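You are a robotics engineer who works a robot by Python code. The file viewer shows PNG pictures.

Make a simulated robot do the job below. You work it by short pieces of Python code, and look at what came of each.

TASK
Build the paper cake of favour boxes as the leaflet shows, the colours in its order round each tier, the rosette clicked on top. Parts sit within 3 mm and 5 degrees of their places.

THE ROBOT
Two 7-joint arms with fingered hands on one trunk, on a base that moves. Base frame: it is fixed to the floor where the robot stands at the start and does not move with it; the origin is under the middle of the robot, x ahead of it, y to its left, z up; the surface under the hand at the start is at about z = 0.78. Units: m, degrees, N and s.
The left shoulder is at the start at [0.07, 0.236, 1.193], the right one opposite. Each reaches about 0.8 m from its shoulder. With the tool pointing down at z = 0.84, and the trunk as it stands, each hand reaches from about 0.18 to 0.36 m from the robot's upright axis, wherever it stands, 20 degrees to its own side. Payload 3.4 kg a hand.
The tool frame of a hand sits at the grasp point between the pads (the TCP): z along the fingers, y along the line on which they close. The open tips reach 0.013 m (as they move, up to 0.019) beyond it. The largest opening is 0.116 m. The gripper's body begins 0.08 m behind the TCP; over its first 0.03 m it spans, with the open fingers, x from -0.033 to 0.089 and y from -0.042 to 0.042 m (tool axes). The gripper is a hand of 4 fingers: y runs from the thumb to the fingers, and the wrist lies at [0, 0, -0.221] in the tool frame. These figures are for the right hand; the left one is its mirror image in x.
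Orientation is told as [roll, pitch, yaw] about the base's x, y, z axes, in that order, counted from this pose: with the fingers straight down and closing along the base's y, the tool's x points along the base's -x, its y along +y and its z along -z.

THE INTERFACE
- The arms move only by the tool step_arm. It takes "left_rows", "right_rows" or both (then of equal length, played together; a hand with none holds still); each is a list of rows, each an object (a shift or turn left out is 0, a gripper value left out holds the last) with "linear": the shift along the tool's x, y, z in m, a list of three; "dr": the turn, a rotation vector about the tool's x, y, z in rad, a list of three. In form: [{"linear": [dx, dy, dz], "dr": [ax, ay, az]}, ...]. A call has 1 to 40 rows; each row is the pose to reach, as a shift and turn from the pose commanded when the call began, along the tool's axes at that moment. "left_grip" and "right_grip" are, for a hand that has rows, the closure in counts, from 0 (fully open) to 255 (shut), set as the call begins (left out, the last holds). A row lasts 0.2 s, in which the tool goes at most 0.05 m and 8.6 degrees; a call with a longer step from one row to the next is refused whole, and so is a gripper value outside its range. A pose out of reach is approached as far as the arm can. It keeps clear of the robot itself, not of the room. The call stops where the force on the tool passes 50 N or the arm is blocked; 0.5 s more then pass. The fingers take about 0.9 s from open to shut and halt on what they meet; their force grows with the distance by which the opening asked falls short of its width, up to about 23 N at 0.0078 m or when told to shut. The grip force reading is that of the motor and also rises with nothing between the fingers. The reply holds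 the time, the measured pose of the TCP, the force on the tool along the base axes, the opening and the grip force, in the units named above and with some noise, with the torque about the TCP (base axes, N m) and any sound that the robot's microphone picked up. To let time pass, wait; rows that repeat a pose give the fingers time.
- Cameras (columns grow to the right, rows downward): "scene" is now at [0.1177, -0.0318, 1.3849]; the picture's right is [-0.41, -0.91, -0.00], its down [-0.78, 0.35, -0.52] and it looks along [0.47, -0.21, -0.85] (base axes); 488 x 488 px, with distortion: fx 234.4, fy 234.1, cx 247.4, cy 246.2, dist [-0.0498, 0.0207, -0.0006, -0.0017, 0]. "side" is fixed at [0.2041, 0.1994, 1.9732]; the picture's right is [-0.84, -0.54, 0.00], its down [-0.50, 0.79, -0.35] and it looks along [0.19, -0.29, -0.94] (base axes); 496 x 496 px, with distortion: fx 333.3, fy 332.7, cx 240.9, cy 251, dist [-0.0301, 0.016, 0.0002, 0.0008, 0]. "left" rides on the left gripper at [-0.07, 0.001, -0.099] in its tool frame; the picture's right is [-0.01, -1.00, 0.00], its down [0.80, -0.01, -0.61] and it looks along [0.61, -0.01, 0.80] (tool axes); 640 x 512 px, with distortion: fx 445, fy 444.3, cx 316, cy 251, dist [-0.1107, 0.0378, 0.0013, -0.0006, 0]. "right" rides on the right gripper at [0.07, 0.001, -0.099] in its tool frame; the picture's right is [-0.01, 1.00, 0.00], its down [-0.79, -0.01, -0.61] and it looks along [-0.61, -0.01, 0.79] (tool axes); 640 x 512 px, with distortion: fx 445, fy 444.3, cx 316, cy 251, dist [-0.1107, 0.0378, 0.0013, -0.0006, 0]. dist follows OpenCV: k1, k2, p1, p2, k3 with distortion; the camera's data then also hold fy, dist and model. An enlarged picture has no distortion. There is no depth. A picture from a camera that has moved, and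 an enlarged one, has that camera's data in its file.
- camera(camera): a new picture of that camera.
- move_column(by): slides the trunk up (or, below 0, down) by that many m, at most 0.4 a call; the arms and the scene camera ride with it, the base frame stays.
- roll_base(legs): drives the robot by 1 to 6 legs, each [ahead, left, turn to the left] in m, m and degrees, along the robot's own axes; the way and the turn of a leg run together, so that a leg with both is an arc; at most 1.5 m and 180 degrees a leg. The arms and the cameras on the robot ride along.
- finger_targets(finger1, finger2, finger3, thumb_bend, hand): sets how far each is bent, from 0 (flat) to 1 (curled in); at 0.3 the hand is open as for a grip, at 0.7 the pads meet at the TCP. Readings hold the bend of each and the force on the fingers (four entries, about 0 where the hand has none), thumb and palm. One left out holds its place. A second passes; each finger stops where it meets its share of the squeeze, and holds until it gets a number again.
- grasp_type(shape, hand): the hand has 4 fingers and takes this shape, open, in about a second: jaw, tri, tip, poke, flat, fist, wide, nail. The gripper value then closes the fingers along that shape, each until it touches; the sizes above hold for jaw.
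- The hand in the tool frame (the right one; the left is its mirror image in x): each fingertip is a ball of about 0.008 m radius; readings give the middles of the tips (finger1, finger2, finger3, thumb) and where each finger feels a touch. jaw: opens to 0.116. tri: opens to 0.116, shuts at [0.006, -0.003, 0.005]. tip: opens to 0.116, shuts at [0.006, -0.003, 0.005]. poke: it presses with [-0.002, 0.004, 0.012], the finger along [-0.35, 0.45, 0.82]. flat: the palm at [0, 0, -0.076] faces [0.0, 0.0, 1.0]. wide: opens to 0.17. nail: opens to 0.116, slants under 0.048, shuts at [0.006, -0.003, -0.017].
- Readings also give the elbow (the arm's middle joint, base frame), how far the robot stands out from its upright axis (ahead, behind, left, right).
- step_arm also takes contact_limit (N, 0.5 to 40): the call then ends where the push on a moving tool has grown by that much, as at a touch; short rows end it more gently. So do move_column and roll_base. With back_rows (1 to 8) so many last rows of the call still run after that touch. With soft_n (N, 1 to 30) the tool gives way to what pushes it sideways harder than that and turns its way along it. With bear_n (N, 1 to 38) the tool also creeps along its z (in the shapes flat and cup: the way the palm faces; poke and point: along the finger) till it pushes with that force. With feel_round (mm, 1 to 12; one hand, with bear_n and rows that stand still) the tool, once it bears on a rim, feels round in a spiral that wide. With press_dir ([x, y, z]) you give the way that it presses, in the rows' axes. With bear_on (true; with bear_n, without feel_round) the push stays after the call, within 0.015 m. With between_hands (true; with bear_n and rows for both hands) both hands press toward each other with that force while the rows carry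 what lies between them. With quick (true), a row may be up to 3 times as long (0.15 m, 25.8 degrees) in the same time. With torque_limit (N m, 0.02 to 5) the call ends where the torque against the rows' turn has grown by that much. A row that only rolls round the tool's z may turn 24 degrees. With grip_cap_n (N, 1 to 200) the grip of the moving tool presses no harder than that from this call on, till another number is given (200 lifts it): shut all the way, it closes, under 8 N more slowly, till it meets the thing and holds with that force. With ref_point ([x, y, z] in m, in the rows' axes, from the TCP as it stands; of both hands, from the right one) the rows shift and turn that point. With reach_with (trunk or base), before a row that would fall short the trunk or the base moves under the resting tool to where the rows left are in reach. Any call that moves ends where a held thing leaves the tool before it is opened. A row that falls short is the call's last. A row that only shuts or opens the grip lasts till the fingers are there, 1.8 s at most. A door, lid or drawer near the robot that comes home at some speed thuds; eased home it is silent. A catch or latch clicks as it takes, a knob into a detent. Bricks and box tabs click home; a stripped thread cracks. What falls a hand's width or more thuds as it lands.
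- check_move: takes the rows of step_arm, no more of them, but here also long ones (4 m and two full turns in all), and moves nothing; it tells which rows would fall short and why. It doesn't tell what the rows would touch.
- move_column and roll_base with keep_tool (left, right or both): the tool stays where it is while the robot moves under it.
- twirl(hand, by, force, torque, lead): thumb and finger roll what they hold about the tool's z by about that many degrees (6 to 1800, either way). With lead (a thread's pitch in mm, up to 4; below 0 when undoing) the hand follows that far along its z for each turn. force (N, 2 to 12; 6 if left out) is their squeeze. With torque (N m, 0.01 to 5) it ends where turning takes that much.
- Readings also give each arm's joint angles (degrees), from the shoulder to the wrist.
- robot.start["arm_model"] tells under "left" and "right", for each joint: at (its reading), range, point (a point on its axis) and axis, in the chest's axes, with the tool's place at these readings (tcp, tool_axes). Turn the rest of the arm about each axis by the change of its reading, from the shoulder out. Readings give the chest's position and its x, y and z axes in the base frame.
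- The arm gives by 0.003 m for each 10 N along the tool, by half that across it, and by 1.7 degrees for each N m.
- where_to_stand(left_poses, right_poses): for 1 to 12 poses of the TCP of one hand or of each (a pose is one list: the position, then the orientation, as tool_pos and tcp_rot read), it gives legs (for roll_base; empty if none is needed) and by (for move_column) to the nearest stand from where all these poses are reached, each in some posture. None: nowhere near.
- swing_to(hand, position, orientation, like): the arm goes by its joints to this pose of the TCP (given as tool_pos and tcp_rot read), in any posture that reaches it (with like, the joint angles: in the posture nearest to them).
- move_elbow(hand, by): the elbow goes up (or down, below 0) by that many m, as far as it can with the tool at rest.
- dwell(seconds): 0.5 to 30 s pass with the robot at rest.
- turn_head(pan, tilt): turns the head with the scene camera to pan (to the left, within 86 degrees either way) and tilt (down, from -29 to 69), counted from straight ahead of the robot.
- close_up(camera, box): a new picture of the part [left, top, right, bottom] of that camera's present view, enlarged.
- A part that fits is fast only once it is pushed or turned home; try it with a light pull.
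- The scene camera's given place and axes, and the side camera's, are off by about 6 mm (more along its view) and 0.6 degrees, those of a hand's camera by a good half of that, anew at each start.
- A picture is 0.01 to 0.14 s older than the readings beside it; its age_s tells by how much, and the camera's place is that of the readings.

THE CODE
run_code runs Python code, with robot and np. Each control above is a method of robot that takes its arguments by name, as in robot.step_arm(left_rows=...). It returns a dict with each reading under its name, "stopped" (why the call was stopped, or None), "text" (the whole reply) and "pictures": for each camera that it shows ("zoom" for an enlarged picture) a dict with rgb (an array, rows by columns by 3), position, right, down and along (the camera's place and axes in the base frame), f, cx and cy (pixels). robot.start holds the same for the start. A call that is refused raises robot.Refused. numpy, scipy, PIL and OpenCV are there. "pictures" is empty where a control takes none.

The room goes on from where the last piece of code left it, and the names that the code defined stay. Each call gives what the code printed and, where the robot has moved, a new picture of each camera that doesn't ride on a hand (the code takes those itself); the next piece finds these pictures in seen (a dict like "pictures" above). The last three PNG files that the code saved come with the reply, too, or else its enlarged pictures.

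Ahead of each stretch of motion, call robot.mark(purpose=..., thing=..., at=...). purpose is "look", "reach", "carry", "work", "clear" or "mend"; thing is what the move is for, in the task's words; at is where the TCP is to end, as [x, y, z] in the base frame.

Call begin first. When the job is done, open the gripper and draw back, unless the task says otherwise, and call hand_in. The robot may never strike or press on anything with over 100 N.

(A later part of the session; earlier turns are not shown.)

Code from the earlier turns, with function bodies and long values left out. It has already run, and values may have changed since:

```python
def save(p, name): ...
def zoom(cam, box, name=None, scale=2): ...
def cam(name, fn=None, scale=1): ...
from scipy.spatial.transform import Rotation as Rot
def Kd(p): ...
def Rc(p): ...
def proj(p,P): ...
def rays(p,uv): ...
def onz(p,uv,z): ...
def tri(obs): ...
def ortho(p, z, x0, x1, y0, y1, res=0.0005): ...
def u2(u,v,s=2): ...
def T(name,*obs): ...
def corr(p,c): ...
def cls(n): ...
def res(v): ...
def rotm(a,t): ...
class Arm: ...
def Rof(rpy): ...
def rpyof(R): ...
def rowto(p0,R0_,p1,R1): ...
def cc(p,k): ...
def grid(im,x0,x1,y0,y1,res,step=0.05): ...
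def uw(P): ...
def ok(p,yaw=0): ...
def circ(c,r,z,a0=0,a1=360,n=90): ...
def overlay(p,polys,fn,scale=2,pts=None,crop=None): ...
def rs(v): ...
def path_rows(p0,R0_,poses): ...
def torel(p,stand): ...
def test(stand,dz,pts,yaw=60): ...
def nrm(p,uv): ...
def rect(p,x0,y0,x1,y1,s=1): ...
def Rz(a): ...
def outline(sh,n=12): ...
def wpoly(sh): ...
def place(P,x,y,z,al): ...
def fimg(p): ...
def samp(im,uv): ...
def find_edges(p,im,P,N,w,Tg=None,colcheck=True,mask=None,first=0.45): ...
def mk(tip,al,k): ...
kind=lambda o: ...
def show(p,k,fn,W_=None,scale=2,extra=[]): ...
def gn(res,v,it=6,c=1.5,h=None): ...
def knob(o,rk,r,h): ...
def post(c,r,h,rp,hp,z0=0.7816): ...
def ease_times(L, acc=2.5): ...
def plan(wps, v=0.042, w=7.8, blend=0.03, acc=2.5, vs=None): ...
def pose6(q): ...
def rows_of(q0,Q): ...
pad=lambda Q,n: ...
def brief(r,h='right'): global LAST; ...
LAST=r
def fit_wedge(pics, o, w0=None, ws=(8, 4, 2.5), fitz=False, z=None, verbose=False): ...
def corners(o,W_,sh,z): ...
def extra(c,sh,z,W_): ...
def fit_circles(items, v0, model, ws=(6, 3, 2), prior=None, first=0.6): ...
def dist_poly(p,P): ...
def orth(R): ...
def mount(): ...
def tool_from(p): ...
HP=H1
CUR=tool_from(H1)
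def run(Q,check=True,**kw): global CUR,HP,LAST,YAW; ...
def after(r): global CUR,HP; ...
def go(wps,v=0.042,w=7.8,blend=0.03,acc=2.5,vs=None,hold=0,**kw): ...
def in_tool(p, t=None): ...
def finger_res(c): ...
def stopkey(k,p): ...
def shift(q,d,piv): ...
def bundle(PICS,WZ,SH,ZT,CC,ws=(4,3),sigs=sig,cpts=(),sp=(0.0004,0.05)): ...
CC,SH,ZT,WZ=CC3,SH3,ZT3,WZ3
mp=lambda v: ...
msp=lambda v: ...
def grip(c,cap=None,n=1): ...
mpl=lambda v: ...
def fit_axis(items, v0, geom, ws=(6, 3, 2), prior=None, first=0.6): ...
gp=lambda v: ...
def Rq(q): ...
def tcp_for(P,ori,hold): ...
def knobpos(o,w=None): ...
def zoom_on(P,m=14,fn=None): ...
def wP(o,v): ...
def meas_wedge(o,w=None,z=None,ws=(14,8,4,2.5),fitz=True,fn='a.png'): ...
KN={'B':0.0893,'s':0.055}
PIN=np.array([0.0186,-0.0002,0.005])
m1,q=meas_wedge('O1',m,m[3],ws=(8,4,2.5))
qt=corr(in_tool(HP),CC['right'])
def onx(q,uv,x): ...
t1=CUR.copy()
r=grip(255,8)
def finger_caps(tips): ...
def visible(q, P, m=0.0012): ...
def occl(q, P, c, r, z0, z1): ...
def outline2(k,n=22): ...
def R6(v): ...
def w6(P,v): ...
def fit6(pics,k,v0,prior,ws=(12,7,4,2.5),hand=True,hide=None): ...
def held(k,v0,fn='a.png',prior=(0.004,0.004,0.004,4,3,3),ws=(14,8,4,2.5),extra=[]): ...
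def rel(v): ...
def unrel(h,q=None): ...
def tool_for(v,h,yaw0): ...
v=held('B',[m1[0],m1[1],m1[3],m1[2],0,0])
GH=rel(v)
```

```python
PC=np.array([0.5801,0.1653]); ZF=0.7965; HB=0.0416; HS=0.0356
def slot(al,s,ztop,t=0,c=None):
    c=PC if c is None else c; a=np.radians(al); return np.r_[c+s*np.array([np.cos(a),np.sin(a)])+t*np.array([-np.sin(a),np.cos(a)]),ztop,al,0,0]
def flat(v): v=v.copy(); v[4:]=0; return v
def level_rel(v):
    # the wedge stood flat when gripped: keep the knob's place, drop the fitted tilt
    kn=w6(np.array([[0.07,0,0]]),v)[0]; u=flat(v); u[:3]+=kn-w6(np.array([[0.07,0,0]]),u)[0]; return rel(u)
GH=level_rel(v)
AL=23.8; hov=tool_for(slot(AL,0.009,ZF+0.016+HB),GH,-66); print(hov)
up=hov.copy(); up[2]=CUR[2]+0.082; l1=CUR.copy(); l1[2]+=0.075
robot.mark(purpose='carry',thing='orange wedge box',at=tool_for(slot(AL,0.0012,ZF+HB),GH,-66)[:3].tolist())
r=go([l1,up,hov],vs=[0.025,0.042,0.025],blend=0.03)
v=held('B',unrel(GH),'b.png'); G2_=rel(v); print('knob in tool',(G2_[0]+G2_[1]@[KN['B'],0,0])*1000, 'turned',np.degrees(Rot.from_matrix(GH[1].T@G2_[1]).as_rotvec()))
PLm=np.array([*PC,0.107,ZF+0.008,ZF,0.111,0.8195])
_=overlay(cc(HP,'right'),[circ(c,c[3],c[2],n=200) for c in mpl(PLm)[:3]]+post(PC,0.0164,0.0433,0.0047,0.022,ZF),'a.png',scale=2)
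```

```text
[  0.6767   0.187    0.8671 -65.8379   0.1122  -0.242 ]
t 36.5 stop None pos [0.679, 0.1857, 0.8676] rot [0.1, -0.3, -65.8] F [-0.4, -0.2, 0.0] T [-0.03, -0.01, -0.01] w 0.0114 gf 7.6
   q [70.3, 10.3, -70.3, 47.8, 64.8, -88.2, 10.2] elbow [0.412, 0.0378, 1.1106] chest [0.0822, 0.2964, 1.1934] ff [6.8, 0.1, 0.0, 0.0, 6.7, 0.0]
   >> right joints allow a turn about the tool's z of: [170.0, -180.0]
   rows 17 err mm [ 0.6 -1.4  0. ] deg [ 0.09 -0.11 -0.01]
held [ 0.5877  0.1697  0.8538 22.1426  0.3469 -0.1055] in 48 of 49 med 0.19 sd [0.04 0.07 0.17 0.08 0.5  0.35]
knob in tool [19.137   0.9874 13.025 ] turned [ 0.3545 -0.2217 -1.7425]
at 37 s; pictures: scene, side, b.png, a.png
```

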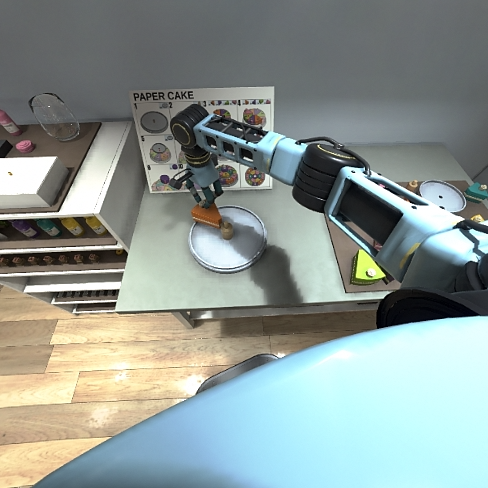

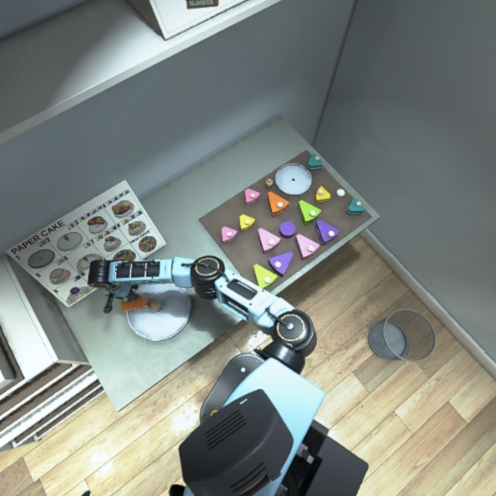

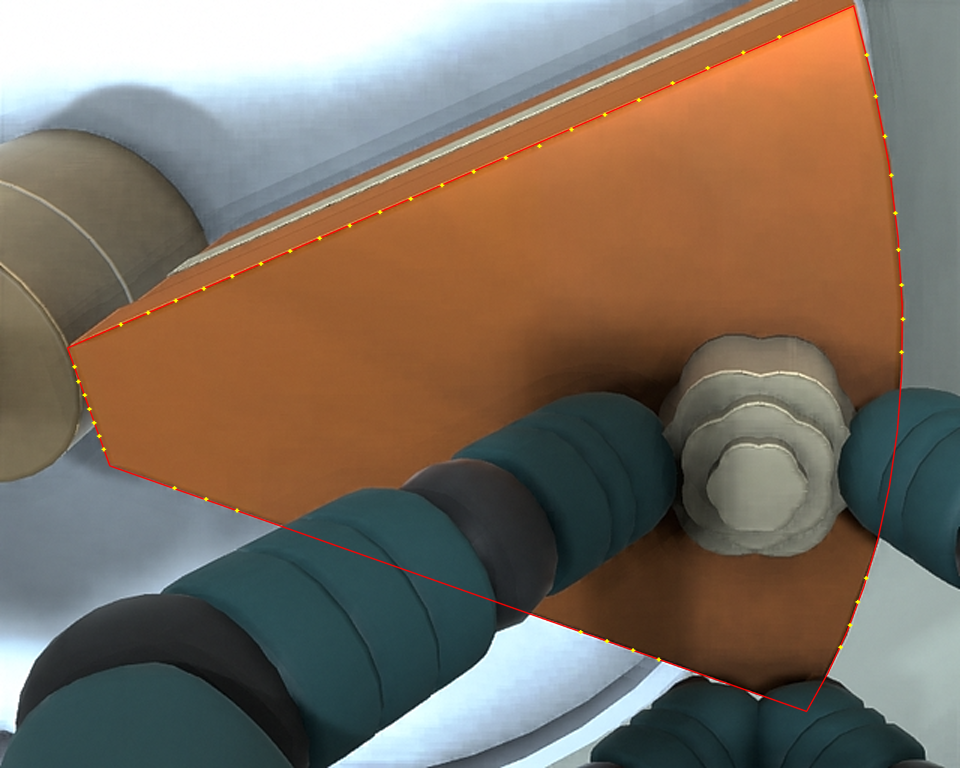

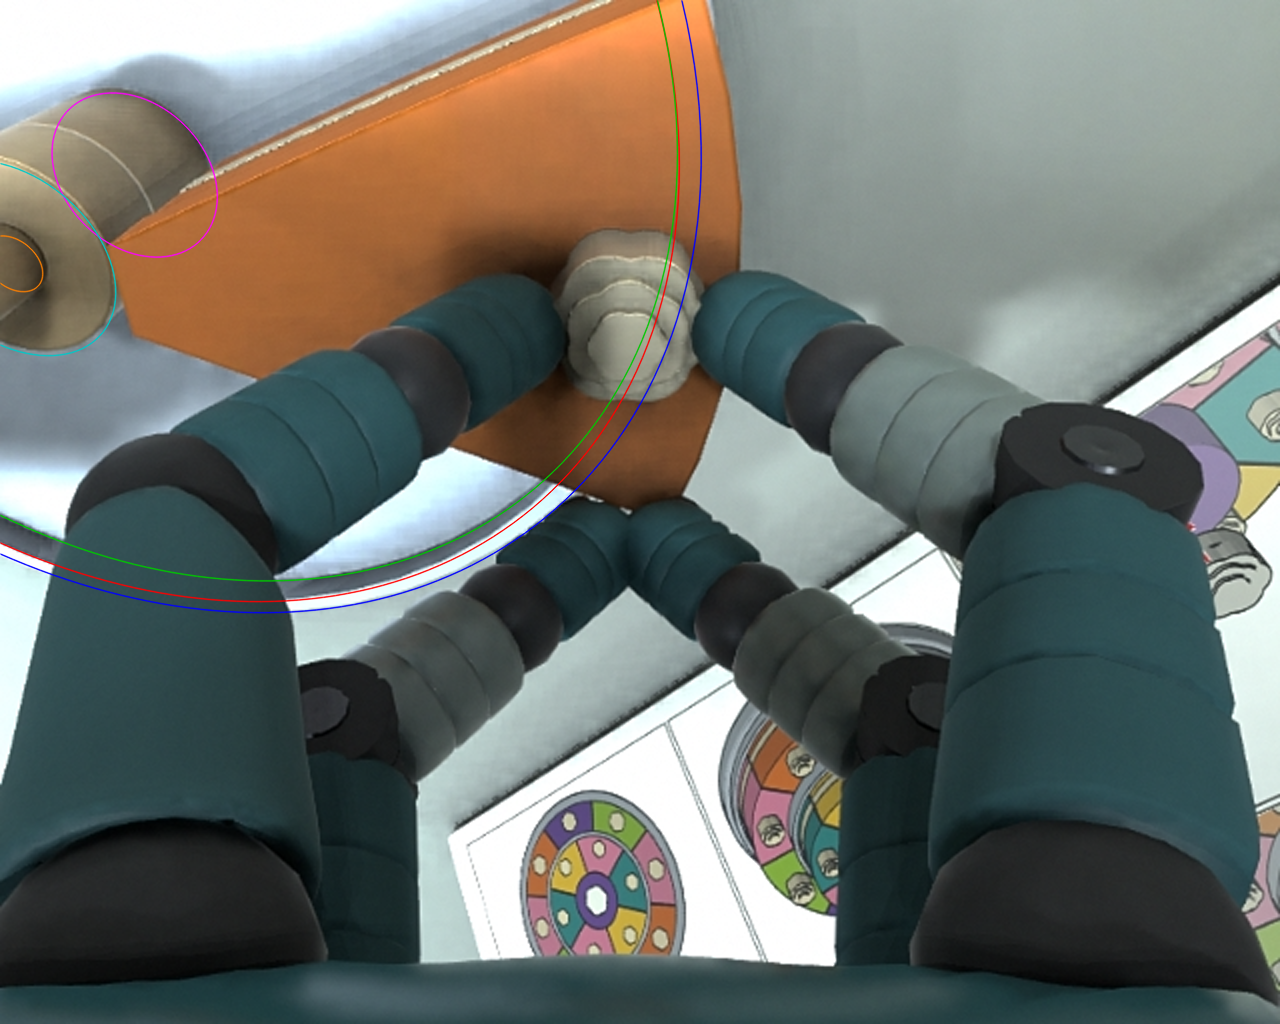

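```python
PC=np.array([0.5788,0.1658]); ZF=0.797; PLACED={}; POSTC=PC+[0.0003,0.0003]
def prism_hide(q,P,k,v,m=0.001):
    # True where the wedge (top pose v) hides the point
    h=HB if k=='B' else HS; pl=wpoly(SH[k])[:-1,:2]; R=R6(v); o=(q['position']-v[:3])@R; D=(P-v[:3])@R-o
    ed=np.roll(pl,-1,0)-pl; n=np.c_[ed[:,1],-ed[:,0]]; n/=np.linalg.norm(n,axis=1)[:,None]
    Nn=np.vstack([np.c_[n,np.zeros(len(n))],[0,0,1],[0,0,-1]]); d=np.r_[(n*pl).sum(1)+m,m*0.3,h]
    den=D@Nn.T; num=d-o@Nn.T; t=num/np.where(np.abs(den)<1e-12,1e-12,den)
    t0=np.where(den<0,t,0).max(1); t1=np.where(den>0,t,1e9).min(1)
    return (t0<np.minimum(t1,1-0.0025/np.linalg.norm(D,axis=1)))
def ring(c,r,z,n=120,sg=1):
    an=np.linspace(0,2*np.pi,n,endpoint=False); N=np.c_[np.cos(an),np.sin(an),0*an]; return N*r+[c[0],c[1],z],N*sg
TIER=1
def features(q):
    F=[]; cam_=q['position']
    def facing(P,N): return ((cam_-P)*N).sum(1)/np.linalg.norm(cam_-P,axis=1)
    if TIER==1: c,ri,ro,zf,zr,pc,pr,ph=PC,0.107,0.111,ZF,ZF+0.008,POSTC,0.0164,0.0433
    else: c,ri,ro,zf,zr,pc,pr,ph=PC2,RI2,RO2,ZF2,ZR2,POSTC2,PR2,PH2
    P,N=ring(c,ri,zr,240,-1); s=facing(P,N)>0.2; F.append(('rim in',P[s],-N[s]*-1,0.9))
    P,N=ring(c,ri,zf,240,-1); s=facing(P,N)>0.3; F.append(('floor',P[s],N[s],0.9))
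    P,N=ring(c,ro,zr,240,1); F.append(('rim out',P,N,0.9))
    P,N=ring(pc,pr,zf+ph,48); F.append(('post top',P,N,0.5))
    P,N=ring(pc,pr,zf,48); s=facing(P,N)>0.1; F.append(('post foot',P[s],N[s],0.8))
    P,N=ring(pc,0.0047,zf+ph+(0.022 if TIER==1 else PG2),24); F.append(('peg',P,N,0.6))
    for o,v in PLACED.items():
        P,N=outline2(kind(o),14); F.append((o,w6(P,v),N@R6(v).T,0.33))
    return F
def scene_mask(q,name,P,dl,heldv=None):
    mk_=np.ones(len(P),bool)
    for o,v in PLACED.items():
        v=v.copy(); v[:3]+=dl; k=kind(o)
        if o!=name: mk_&=~prism_hide(q,P,k,v)
        mk_&=~occl(q,P,w6(np.array([[KN[k],0,0]]),v)[0],0.0125 if k=='B' else 0.0105,v[2],v[2]+0.015)
    if heldv is not None: mk_&=~prism_hide(q,P,heldv[0],heldv[1],0.0015)
    if not name.startswith('p') or name[1].isdigit(): mk_&=~occl(q,P,np.r_[POSTC,0]+dl,0.0172,ZF+dl[2],ZF+0.0435+dl[2])
    if name!='peg': mk_&=~occl(q,P,np.r_[POSTC,0]+dl,0.0075,ZF+0.044+dl[2],ZF+0.066+dl[2])
    if TIER==2:
        if not name.startswith('p') or name[1].isdigit(): mk_&=~occl(q,P,np.r_[POSTC2,0]+dl,PR2+0.001,ZF2+dl[2],ZF2+PH2+dl[2])
        if name[0].isupper(): mk_&=~occl(q,P,np.r_[PC2,0]+dl,RO2+0.001,ZF+HB+0.0005+dl[2],ZR2+dl[2])&(np.linalg.norm(P[:,:2]-PC2-dl[:2],axis=1)>RO2+0.001)
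        if name!='peg': mk_&=~occl(q,P,np.r_[POSTC2,0]+dl,0.0075,ZF2+PH2+0.001+dl[2],ZF2+PH2+PG2+dl[2])
    return mk_
DL=np.array([0.0013,-0.0005,-0.0005])
def locate(heldv=None,fn='a.png',ws=(12,7,4,2.5),d0=None,boxes=([0,0,330,264],[310,0,640,264],[0,200,330,464],[310,200,640,464])):
    pics=[cc(zoom('right',b),'right') for b in boxes]; u=np.r_[DL if d0 is None else d0,0,0,0]; u0=u.copy(); piv=CUR[:3].copy()
    mv=lambda P,u:(P-piv)@Rot.from_rotvec(u[3:]).as_matrix().T+piv+u[:3]
    for w in ws:
        M=[]
        for q in pics:
            for name,P,N,first in features(q):
                if len(P)==0: continue
                Pw=mv(P,u); dep=(Pw-q['position'])@q['along']; mk_=visible(q,Pw)&scene_mask(q,name,Pw,u[:3],heldv)&(dep>0.03)
                if mk_.sum()<3: continue
                e,n,okk=find_edges(q,fimg(q),Pw[mk_],N[mk_],w,colcheck=False,first=first)
                if okk.sum()>=3: M.append((q,name,P[mk_][okk],e[okk],n[okk]))
        def res(u):
            r=np.concatenate([((proj(q,mv(P,u))-e)*n).sum(1)/1.0 for q,name,P,e,n in M]); return np.r_[r,(u-u0)/np.r_[0.002,0.002,0.0015,np.radians([0.1,0.1,0.1])]],len(r)
        u,r,cov=gn(res,u,c=max(1,w/2.5))
    cnt={}; i=0
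    for q,name,P,e,n in M:
        rr=r[i:i+len(e)]; i+=len(e); a=cnt.setdefault(name,[0,0]); a[0]+=int((np.abs(rr)<1.6).sum()); a[1]+=len(e)
    print('map->hand mm',np.round(u[:3]*1000,2),'deg',np.round(np.degrees(u[3:]),2),'sd',np.round(np.sqrt(np.diag(cov))[:3]*1000,2),cnt)
    hp=cc(HP,'right'); polys=[mv(w6(wpoly(SH[kind(o)]),v),u) for o,v in PLACED.items()]
    if TIER==1: polys+=[mv(P,u) for P in [circ(PC,0.107,ZF+0.008,n=200),circ(PC,0.111,ZF+0.008,n=200),circ(POSTC,0.0164,ZF+0.0433),circ(POSTC,0.0164,ZF)]]
    else: polys+=[mv(P,u) for P in [circ(PC2,RI2,ZR2,n=200),circ(PC2,RO2,ZR2,n=200),circ(POSTC2,PR2,ZF2+PH2),circ(POSTC2,PR2,ZF2)]]
    polys=[P for P in polys if (((P-hp['position'])@hp['along'])>0.03).all()]
    if heldv is not None: polys.append(w6(wpoly(SH[heldv[0]]),heldv[1]))
    pts=np.vstack([proj(hp,q['position']+rays(q,e)*0.1) for q,name,P,e,n in M])
    overlay(hp,polys,fn,scale=1.7,pts=pts); return u[:3]
dl=locate(('B',v))
def report(v,dl,al,c=None,zf=None,h=HB):
    c=PC if c is None else c; zf=ZF if zf is None else zf; d=Rz(al).T@(v[:3]-dl-[*c,zf+h]); print('apex radial %.1f tang %.1f up %.1f mm; turn %.2f deg; tilt'%(*(d*1000),(v[3]-al+180)%360-180),np.round(v[4:],2))
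report(v,dl,AL)
```

```text
map->hand mm [ 0.61 -0.03 -0.53] deg [-0.09  0.03 -0.  ] sd [0.12 0.21 0.15] {'rim in': [21, 21], 'floor': [26, 26], 'post top': [19, 21], 'post foot': [12, 12], 'rim out': [8, 8]}
apex radial 9.1 tang 0.3 up 15.8 mm; turn -1.66 deg; tilt [ 0.35 -0.11]
at 37 s; pictures: a.png
```

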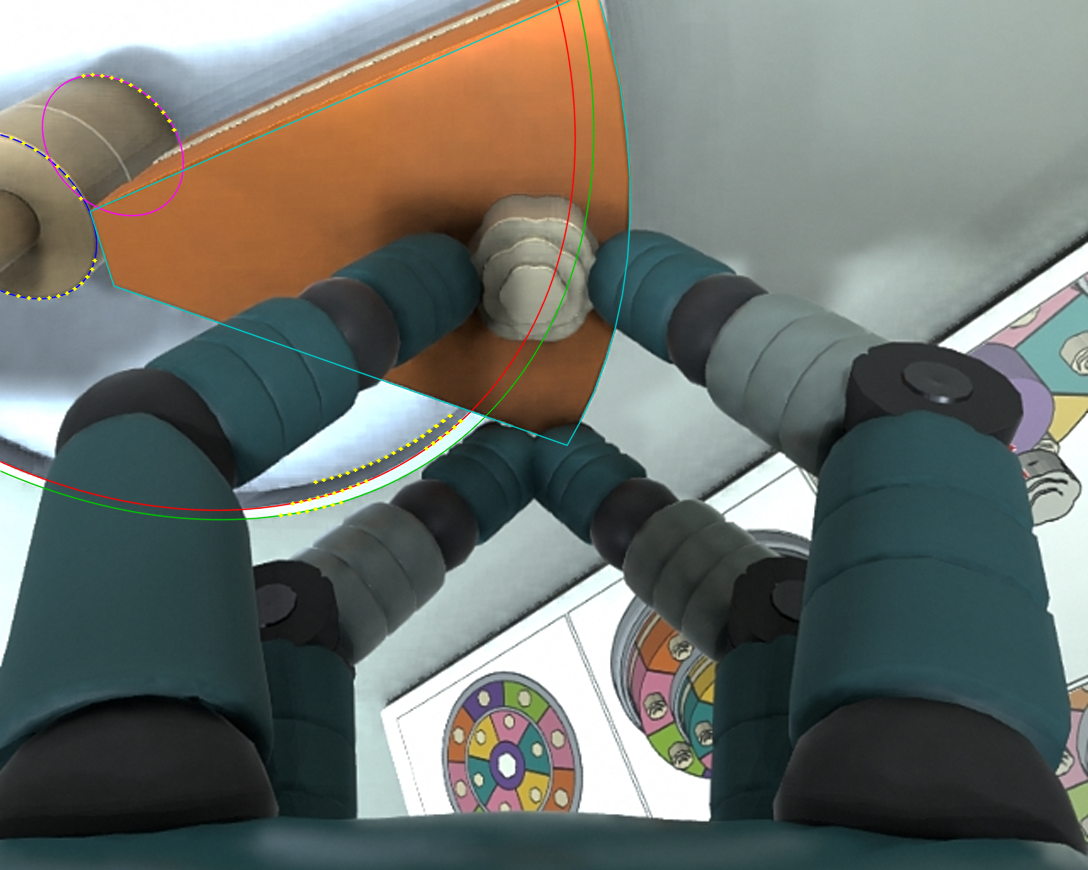

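```python
def aim(v,dl,al,s,up,t=0,h=HB,c=None,zf=None,keep_tilt=True):
    zf=ZF if zf is None else zf; tg=slot(al,s,zf+h+up,t,c); tg[:3]+=dl
    if keep_tilt: tg[4:]=v[4:]
    return tool_for(tg,rel(v),CUR[3])
GH=rel(v)
r=go([aim(v,dl,AL,0.0012,0.0105)],v=0.004,w=1.5,acc=1)
v=held('B',unrel(GH),'b.png',ws=(6,4,2.5)); dl=locate(('B',v),d0=dl); report(v,dl,AL)
```

```text
t 37.7 stop None pos [0.6719, 0.1853, 0.8625] rot [0.0, -0.5, -64.5] F [1.5, -0.1, -0.2] T [0.0, -0.01, -0.02] w 0.0114 gf 8.0
   q [69.2, 12.0, -70.5, 51.3, 64.5, -88.3, 10.4] elbow [0.4089, 0.0222, 1.1056] chest [0.0822, 0.2964, 1.1934] ff [7.1, 0.0, 0.0, 0.0, 6.9, 0.0]
   >> right joints allow a turn about the tool's z of: [170.0, -180.0]
   rows 4 err mm [1.1 0.6 0.6] deg [-0.2  -0.13 -0.08]
held [ 0.5815  0.1672  0.849  23.5749  0.0201 -0.0855] in 44 of 49 med 0.31 sd [0.04 0.07 0.19 0.08 0.52 0.37]
map->hand mm [1.42 0.56 0.11] deg [-0.03  0.02 -0.  ] sd [0.1  0.19 0.16] {'post top': [16, 18], 'post foot': [10, 10], 'rim out': [10, 10], 'rim in': [6, 6], 'floor': [8, 8]}
apex radial 1.5 tang 0.2 up 10.3 mm; turn -0.23 deg; tilt [ 0.02 -0.09]
at 38 s; pictures: scene, side, b.png, a.png
```

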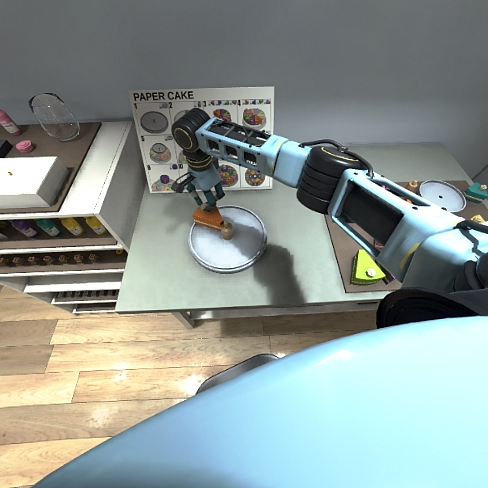

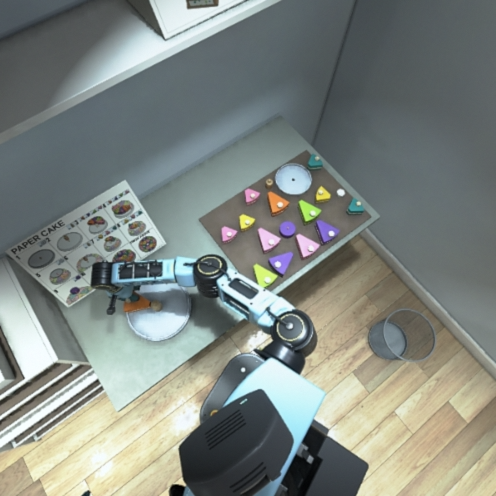

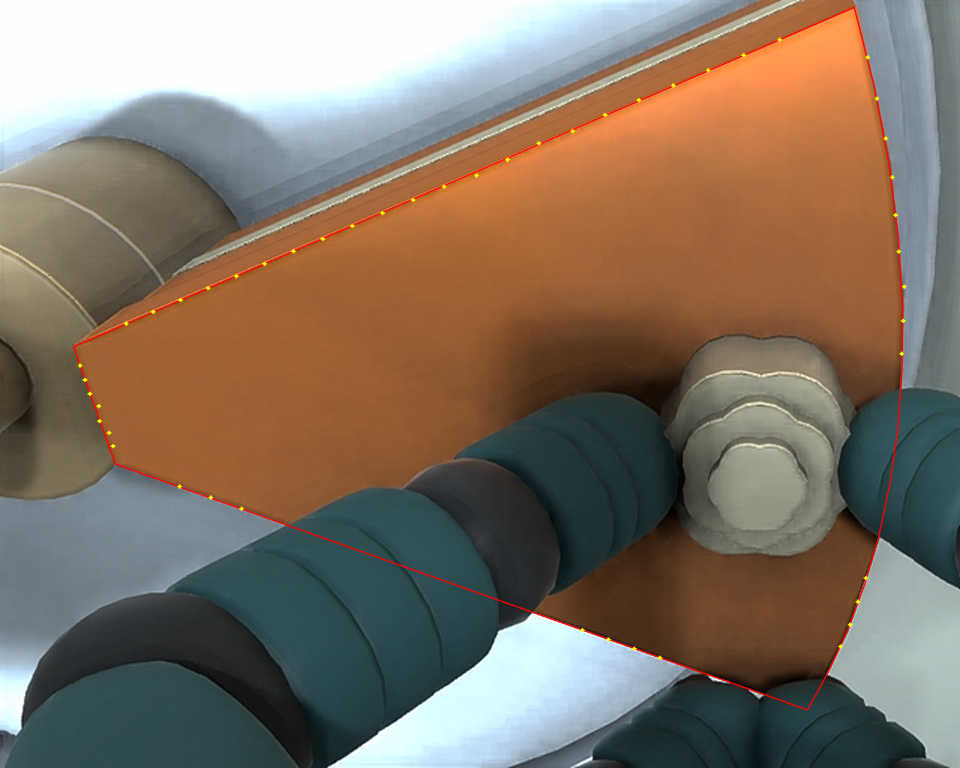

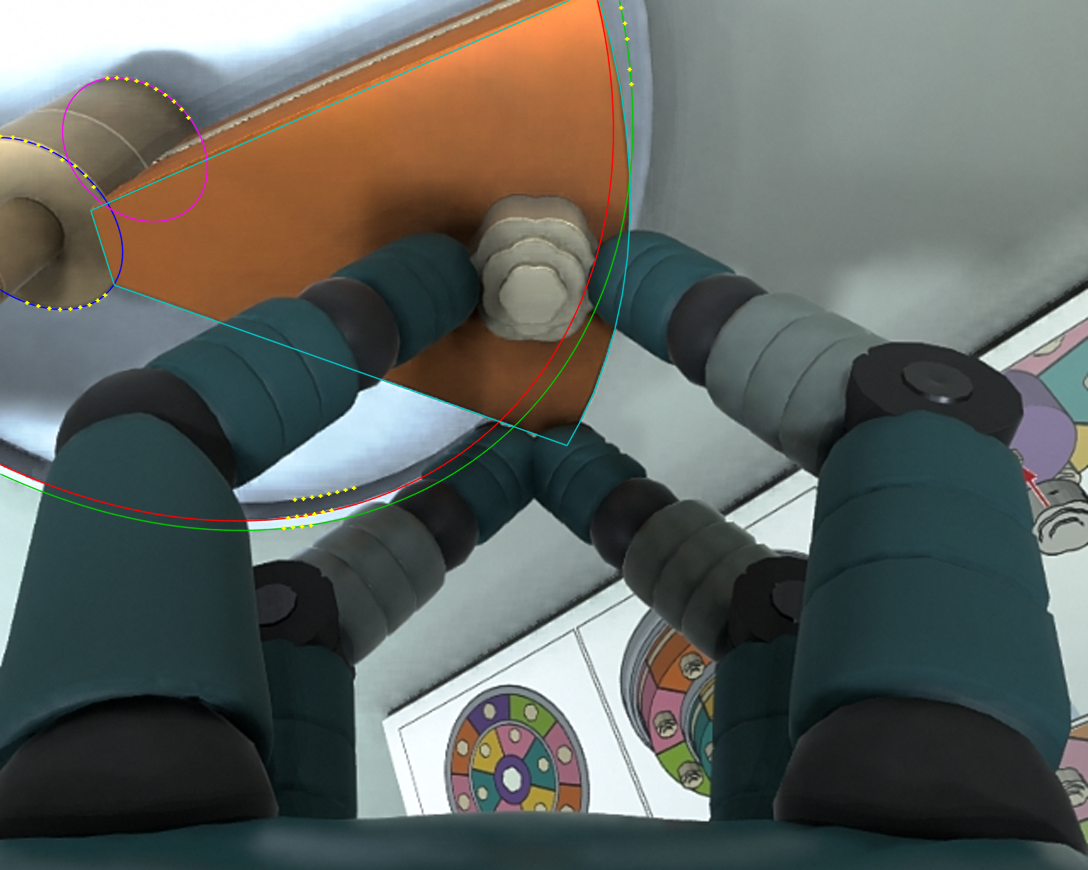

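```python
GH=rel(v)
r=go([aim(v,dl,AL,0.0013,-0.0004)],v=0.0035,w=1.5,acc=1,contact_limit=3)
v=held('B',unrel(GH),'b.png',ws=(6,4,2.5)); dl=locate(('B',v),d0=dl); report(v,dl,AL)
Zs_=zoom('scene',[185,190,270,275],'c.png')
```

```text
t 39.1 stop None pos [0.6699, 0.1853, 0.8519] rot [-0.1, -0.5, -64.5] F [-0.8, -0.5, -0.7] T [0.02, 0.02, 0.0] w 0.0114 gf 7.6
   q [68.3, 11.5, -70.7, 50.3, 64.1, -87.2, 10.1] elbow [0.4078, 0.0308, 1.1056] chest [0.0822, 0.2965, 1.1934] ff [7.1, 0.0, 0.1, 0.1, 6.9, 0.1]
   >> right joints allow a turn about the tool's z of: [170.0, -180.0]
   rows 5 err mm [-0.2 -0.1  1.3] deg [-0.26  0.06 -0.04]
held [ 0.581   0.1673  0.8399 23.4327  0.2318  0.0893] in 49 of 49 med 0.23 sd [0.04 0.07 0.18 0.08 0.5  0.36]
map->hand mm [ 1.99 -0.03  0.67] deg [-0.08 -0.01  0.  ] sd [0.07 0.18 0.11] {'post top': [21, 25], 'post foot': [9, 9], 'rim out': [9, 9], 'floor': [4, 4]}
apex radial 0.9 tang 1.3 up 0.7 mm; turn -0.37 deg; tilt [0.23 0.09]
at 39 s; pictures: scene, side, b.png, a.png, c.png
```

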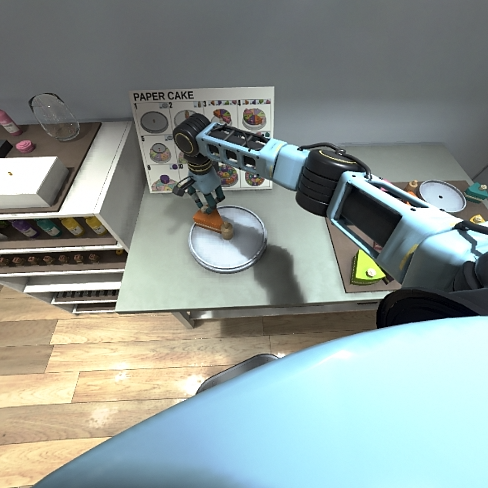

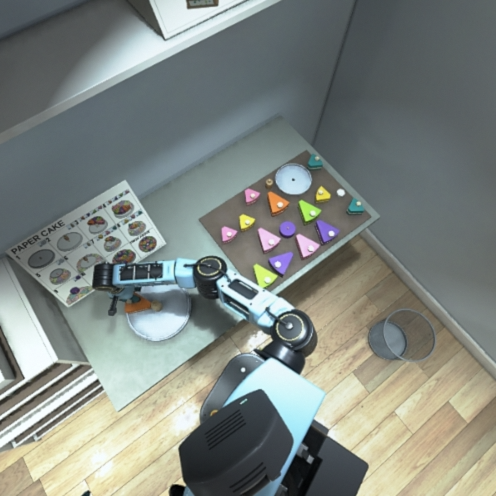

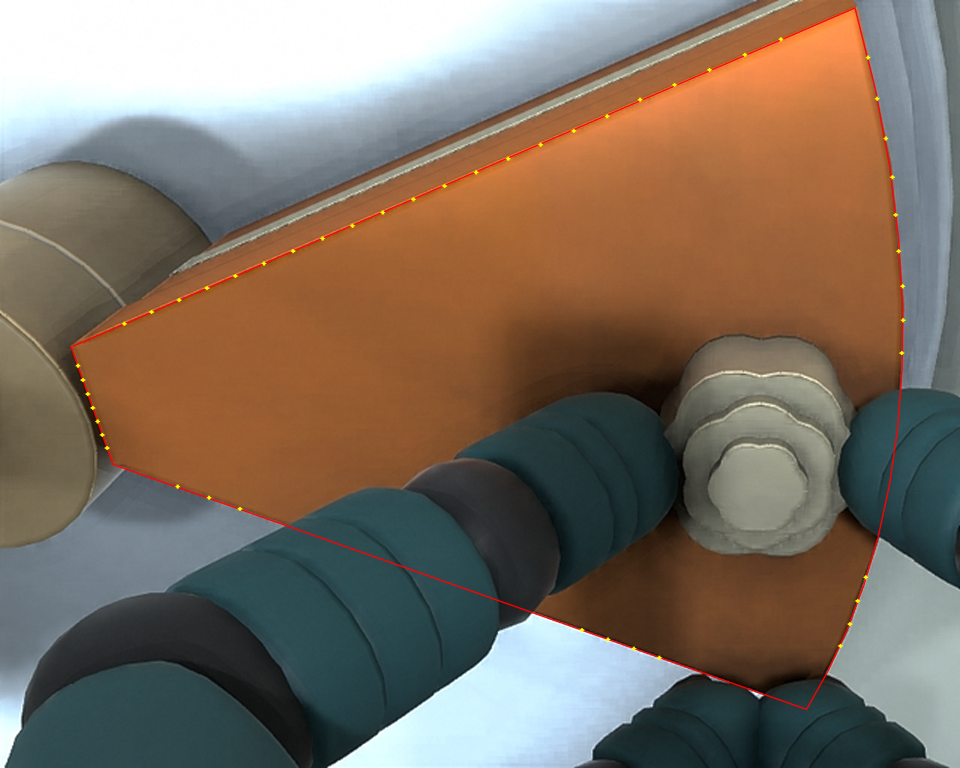

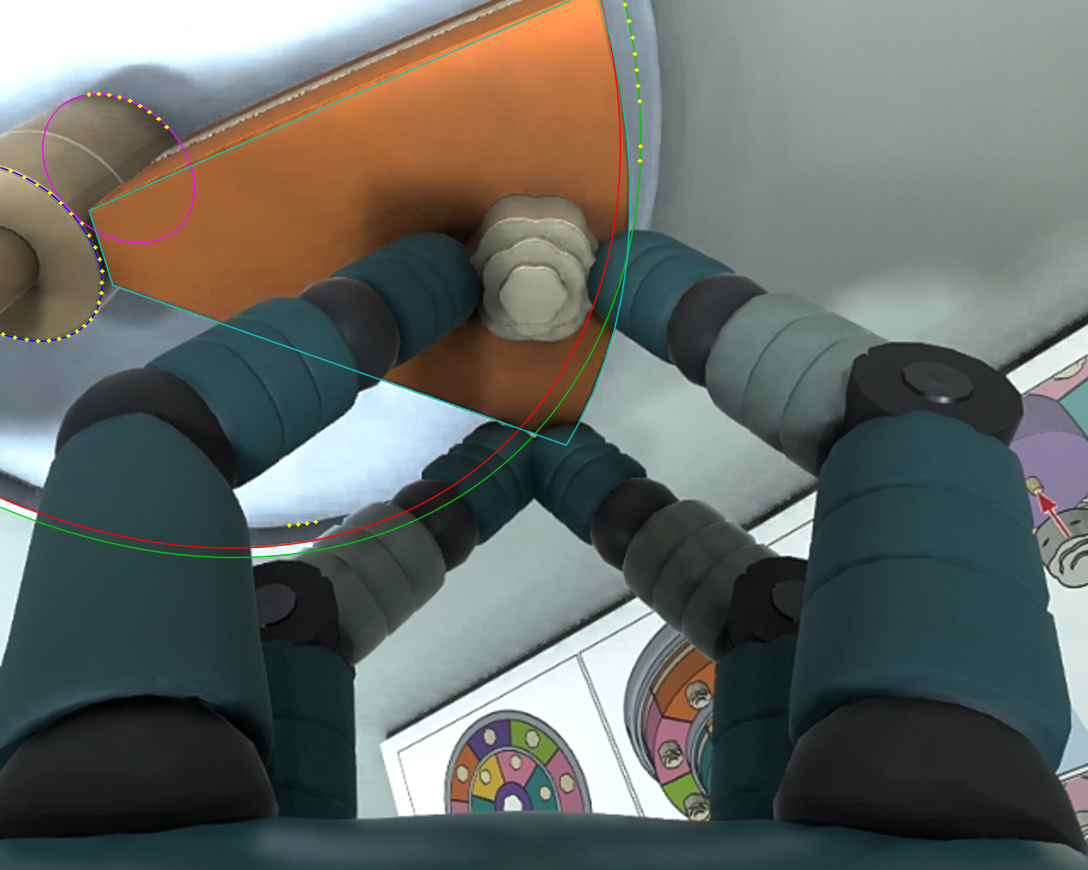

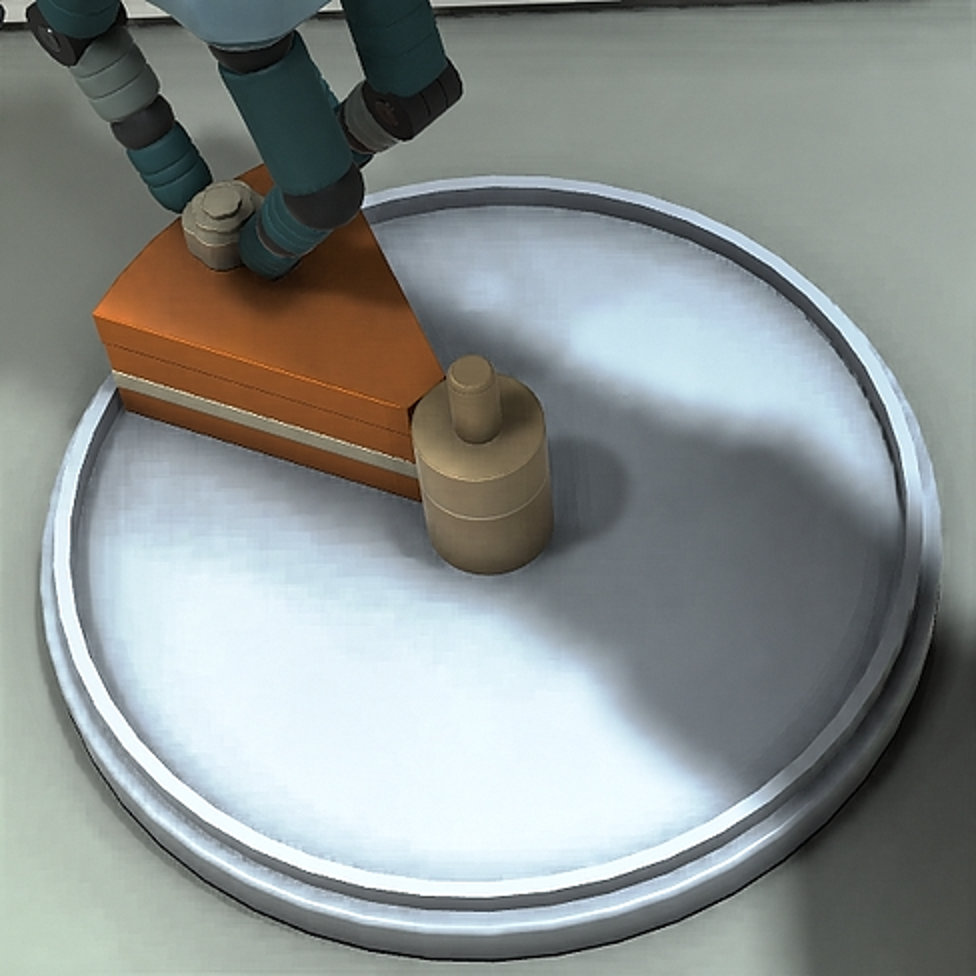

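```python
GH=rel(v)
r=run(np.array([aim(v,dl,AL,0.0013,-0.0005,t=0.0001)]))
v=held('B',unrel(GH),'b.png',ws=(6,4,2.5)); dl=locate(('B',v),d0=dl); report(v,dl,AL)
PLACED['O1']=flat(v); PLACED['O1'][:3]-=dl; PLACED['O1'][2]=ZF+HB; DL=0.5*(DL+dl)
PITCH=-4.
def pick_ori(o,psi0,al=None):
    al=WZ[o][2] if al is None else al; return [al-90+180*np.round((psi0-(al-90))/180),0,PITCH]
def leave_to(o,psi0,via=[],gripc=185,rise=0.05,hover=0.035,name=None,zup=0.915):
    ori=pick_ori(o,psi0); k=knobpos(o); z=ZT[kind(o)]
    h=tcp_for([*k,z+hover],ori,PIN); u=h.copy(); u[2]=max(h[2]+0.03,zup-0.015); l=CUR.copy(); l[2]=max(CUR[2]+rise,zup)
    st_=CUR.copy(); st_[2]+=0.002
    Q=plan([st_,l]+list(via)+[u,h],vs=[0.03]+[0.042]*(len(via)+1)+[0.025],blend=0.03)
    s0=CUR.copy(); s0[2]+=0.0004
    robot.mark(purpose='reach',thing=name,at=tcp_for([*k,z+0.009],ori,PIN)[:3].tolist())
    return run(np.vstack([s0,st_,Q]),right_grip=gripc)
def meas_rest(o,fn='a.png',ws=(16,10,6,4,2.5),w=None):
    k=kind(o); v0=np.r_[WZ[o][:2],ZT[k],WZ[o][2],0,0] if w is None else w
    v=held(k,v0,fn,prior=(0.005,0.005,0.002,4,0.1,0.1),ws=ws); print('   from map mm',np.round((v[:3]-v0[:3])*1000,1),'deg',round(v[3]-v0[3],2)); return v
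r=leave_to('V1',-17,name='purple wedge box')
vw=meas_rest('V1')
```

```text
t 39.5 stop None pos [0.6703, 0.1854, 0.8515] rot [0.2, -0.1, -63.8] F [-1.1, -0.9, 2.6] T [0.01, 0.09, 0.05] w 0.0115 gf 8.1
   q [68.2, 11.6, -70.6, 50.2, 64.2, -86.9, 9.5] elbow [0.4084, 0.0263, 1.101] chest [0.0818, 0.2965, 1.1935] ff [7.2, 0.0, 0.1, 0.0, 8.4, 0.0]
   >> right joints allow a turn about the tool's z of: [170.0, -180.0]
   rows 1 err mm [-1.3  0.2 -0.5] deg [0.07 0.26 0.34]
held [ 0.5804  0.167   0.8387 23.5545  0.3383  0.0799] in 48 of 49 med 0.24 sd [0.04 0.07 0.19 0.08 0.51 0.37]
map->hand mm [ 1.08 -0.36 -0.54] deg [-0.02  0.01  0.  ] sd [0.07 0.18 0.11] {'post top': [20, 25], 'post foot': [9, 9], 'rim out': [9, 9], 'floor': [5, 5]}
apex radial 1.1 tang 1.2 up 0.6 mm; turn -0.25 deg; tilt [0.34 0.08]
t 45.2 stop None pos [0.3175, -0.1918, 0.87] rot [0.1, -4.1, -17.0] F [0.1, 0.5, 1.3] T [0.04, 0.04, 0.02] w 0.0332 gf 0.0
   q [49.7, 122.2, -85.9, 127.6, 85.9, -49.4, -64.9] elbow [0.0565, -0.1872, 1.2771] chest [0.081, 0.2947, 1.1948] ff [0.1, 0.0, 0.0, 0.0, 0.0, 0.0]
   >> right joints allow a turn about the tool's z of: [230.0, -100.0]
   rows 20 err mm [ 1.7 -1.3 -0.2] deg [ 0.14 -0.04 -0.06]
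held [ 0.2718 -0.271   0.83   73.1005 -0.0805 -0.1024] in 47 of 59 med 0.23 sd [0.06 0.04 0.1  0.05 0.09 0.08]
   from map mm [-0.1  0.2 -0. ] deg 0.08
at 45 s; pictures: scene, side, b.png, a.png
```

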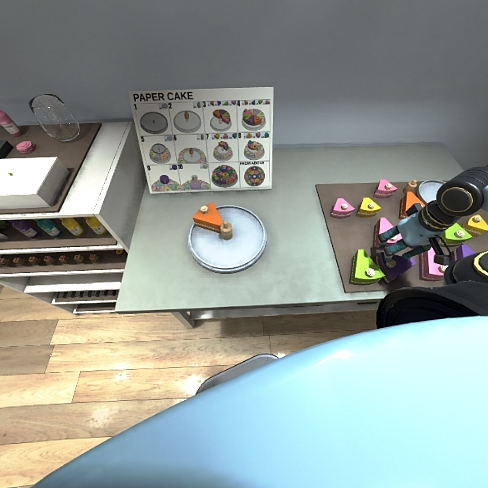

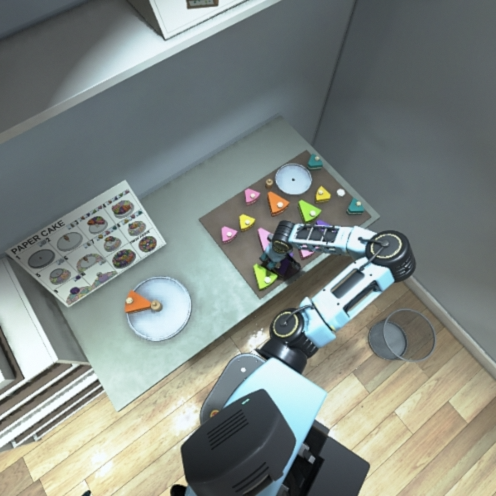

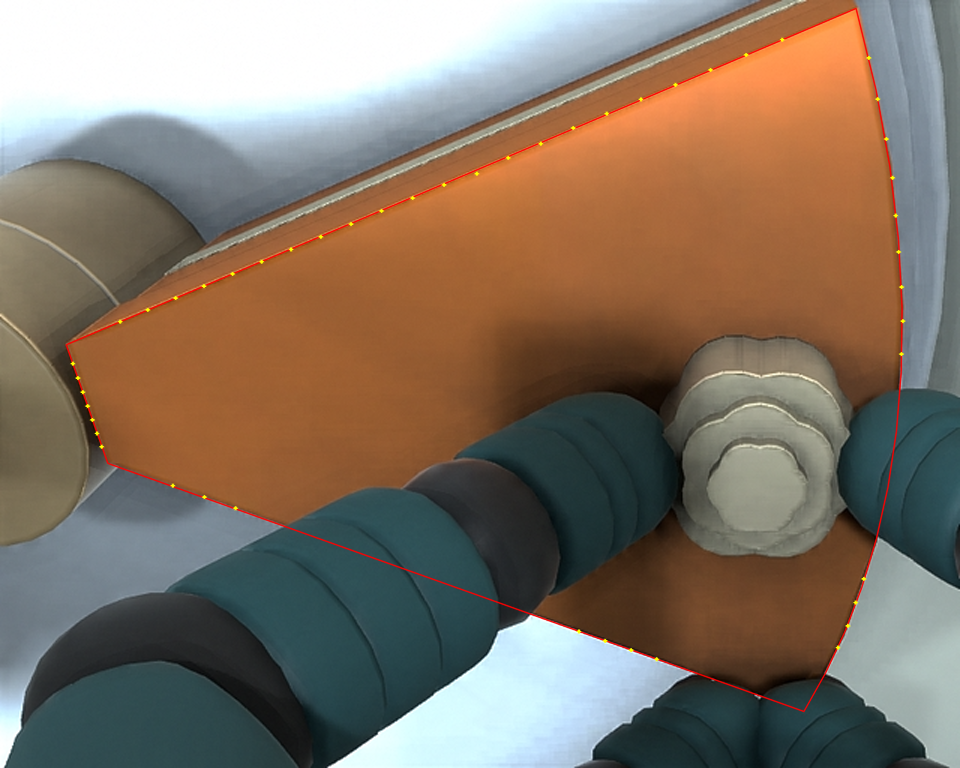

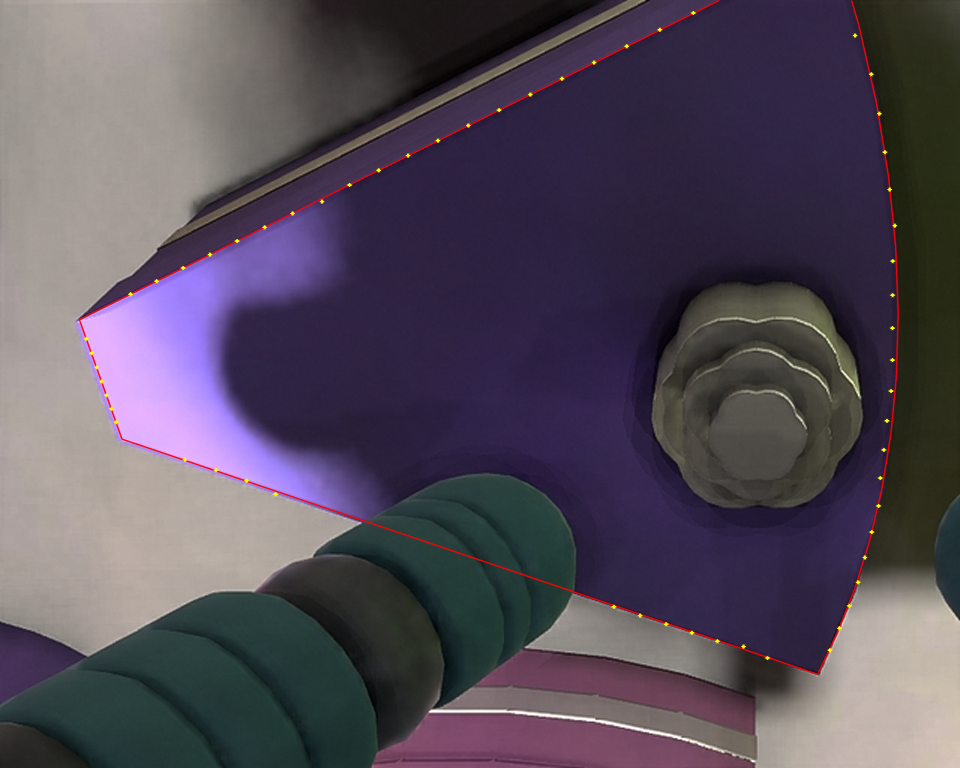

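```python
def survey(fn=('b.png','c.png'),update=True,cams=('side','scene'),ws=(6,4,2.5),targets=None):
    out={}
    for ic,k in enumerate(cams):
        full=cc(robot.camera(camera=k)['pictures'][k],k); zt=ZF+HB if TIER==1 else ZF2+HS
        uv=proj(full,np.vstack([circ(PC,0.12,ZF),circ(PC,0.108 if TIER==1 else 0.07,zt+0.015)])); lo=uv.min(0)-3; hi=uv.max(0)+3
        q=cc(zoom(k,[int(lo[0]),int(lo[1]),int(hi[0]),int(hi[1])]),k); d=np.zeros(2)
        for w in ws:
            M=[]
            for name,P,N,first in features(q):
                if name in PLACED or len(P)==0 or name.startswith(('post','peg')): continue
                Pw=P+[*d,0]; mk_=scene_mask(q,name,Pw,np.r_[d,0])
                if mk_.sum()<3: continue
                e,n,okk=find_edges(q,fimg(q),Pw[mk_],N[mk_],min(w,3),colcheck=False,first=first)
                if okk.sum()>=3: M.append((P[mk_][okk],e[okk],n[okk]))
            def res(u):
                r=np.concatenate([((proj(q,P+[*u,0])-e)*n).sum(1)/0.5 for P,e,n in M]); return np.r_[r,u/0.003],len(r)
            d,r,cov=gn(res,d,c=1.5)
        dl=np.r_[d,0]; print(k,'plate shift mm',np.round(d*1000,2),'in',int((np.abs(r)<2).sum()),'of',len(r)); polys=[]; pts=[]
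        for o,v in PLACED.items():
            if TIER==2 and kind(o)=='B' and not targets: continue
            v0=v.copy(); v0[:3]+=dl
            f=fit6([q],kind(o),v0,(0.003,0.003,1e-5,2,1e-3,1e-3),ws=(4,3,2),hand=False,hide=lambda q,P:~scene_mask(q,o,P,dl))
            u=f[0].copy(); polys.append(w6(wpoly(SH[kind(o)]),u)); u[:3]-=dl; out.setdefault(o,[]).append(u)
            al=SLOT[o]; c=PC if kind(o)=='B' else PC2; dd=Rz(al).T@np.r_[u[:2]-c,0]; kn=Rz(al).T@(w6(np.array([[KN[kind(o)],0,0]]),u)[0]-[*c,0])
            print('  ',o,'radial %.1f tang %.1f (knob %.1f) turn %.2f'%(dd[0]*1000,dd[1]*1000,kn[1]*1000,(u[3]-al+180)%360-180),'in',f[1],'of',f[2])
        polys+=[circ(PC+d,0.107,ZF+0.008,n=200),circ(POSTC+d,0.0164,ZF+0.0433)] if TIER==1 else [circ(PC2+d,RO2,ZR2,n=200),circ(POSTC2+d,PR2,ZF2+PH2)]
        if fn and fn[ic]: overlay(q,polys,fn[ic],scale=2)
    if update:
        for o in out: PLACED[o]=np.mean(out[o],0)
    return out
SLOT={'O1':23.8}
_=survey()
```

```text
side plate shift mm [-0.04  0.13] in 278 of 297
   O1 radial 1.0 tang 1.0 (knob 0.6) turn -0.21 in 62 of 62
scene plate shift mm [0.32 0.35] in 338 of 355
   O1 radial 1.0 tang 1.0 (knob 0.6) turn -0.26 in 58 of 58
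at 45 s; pictures: b.png, c.png
```

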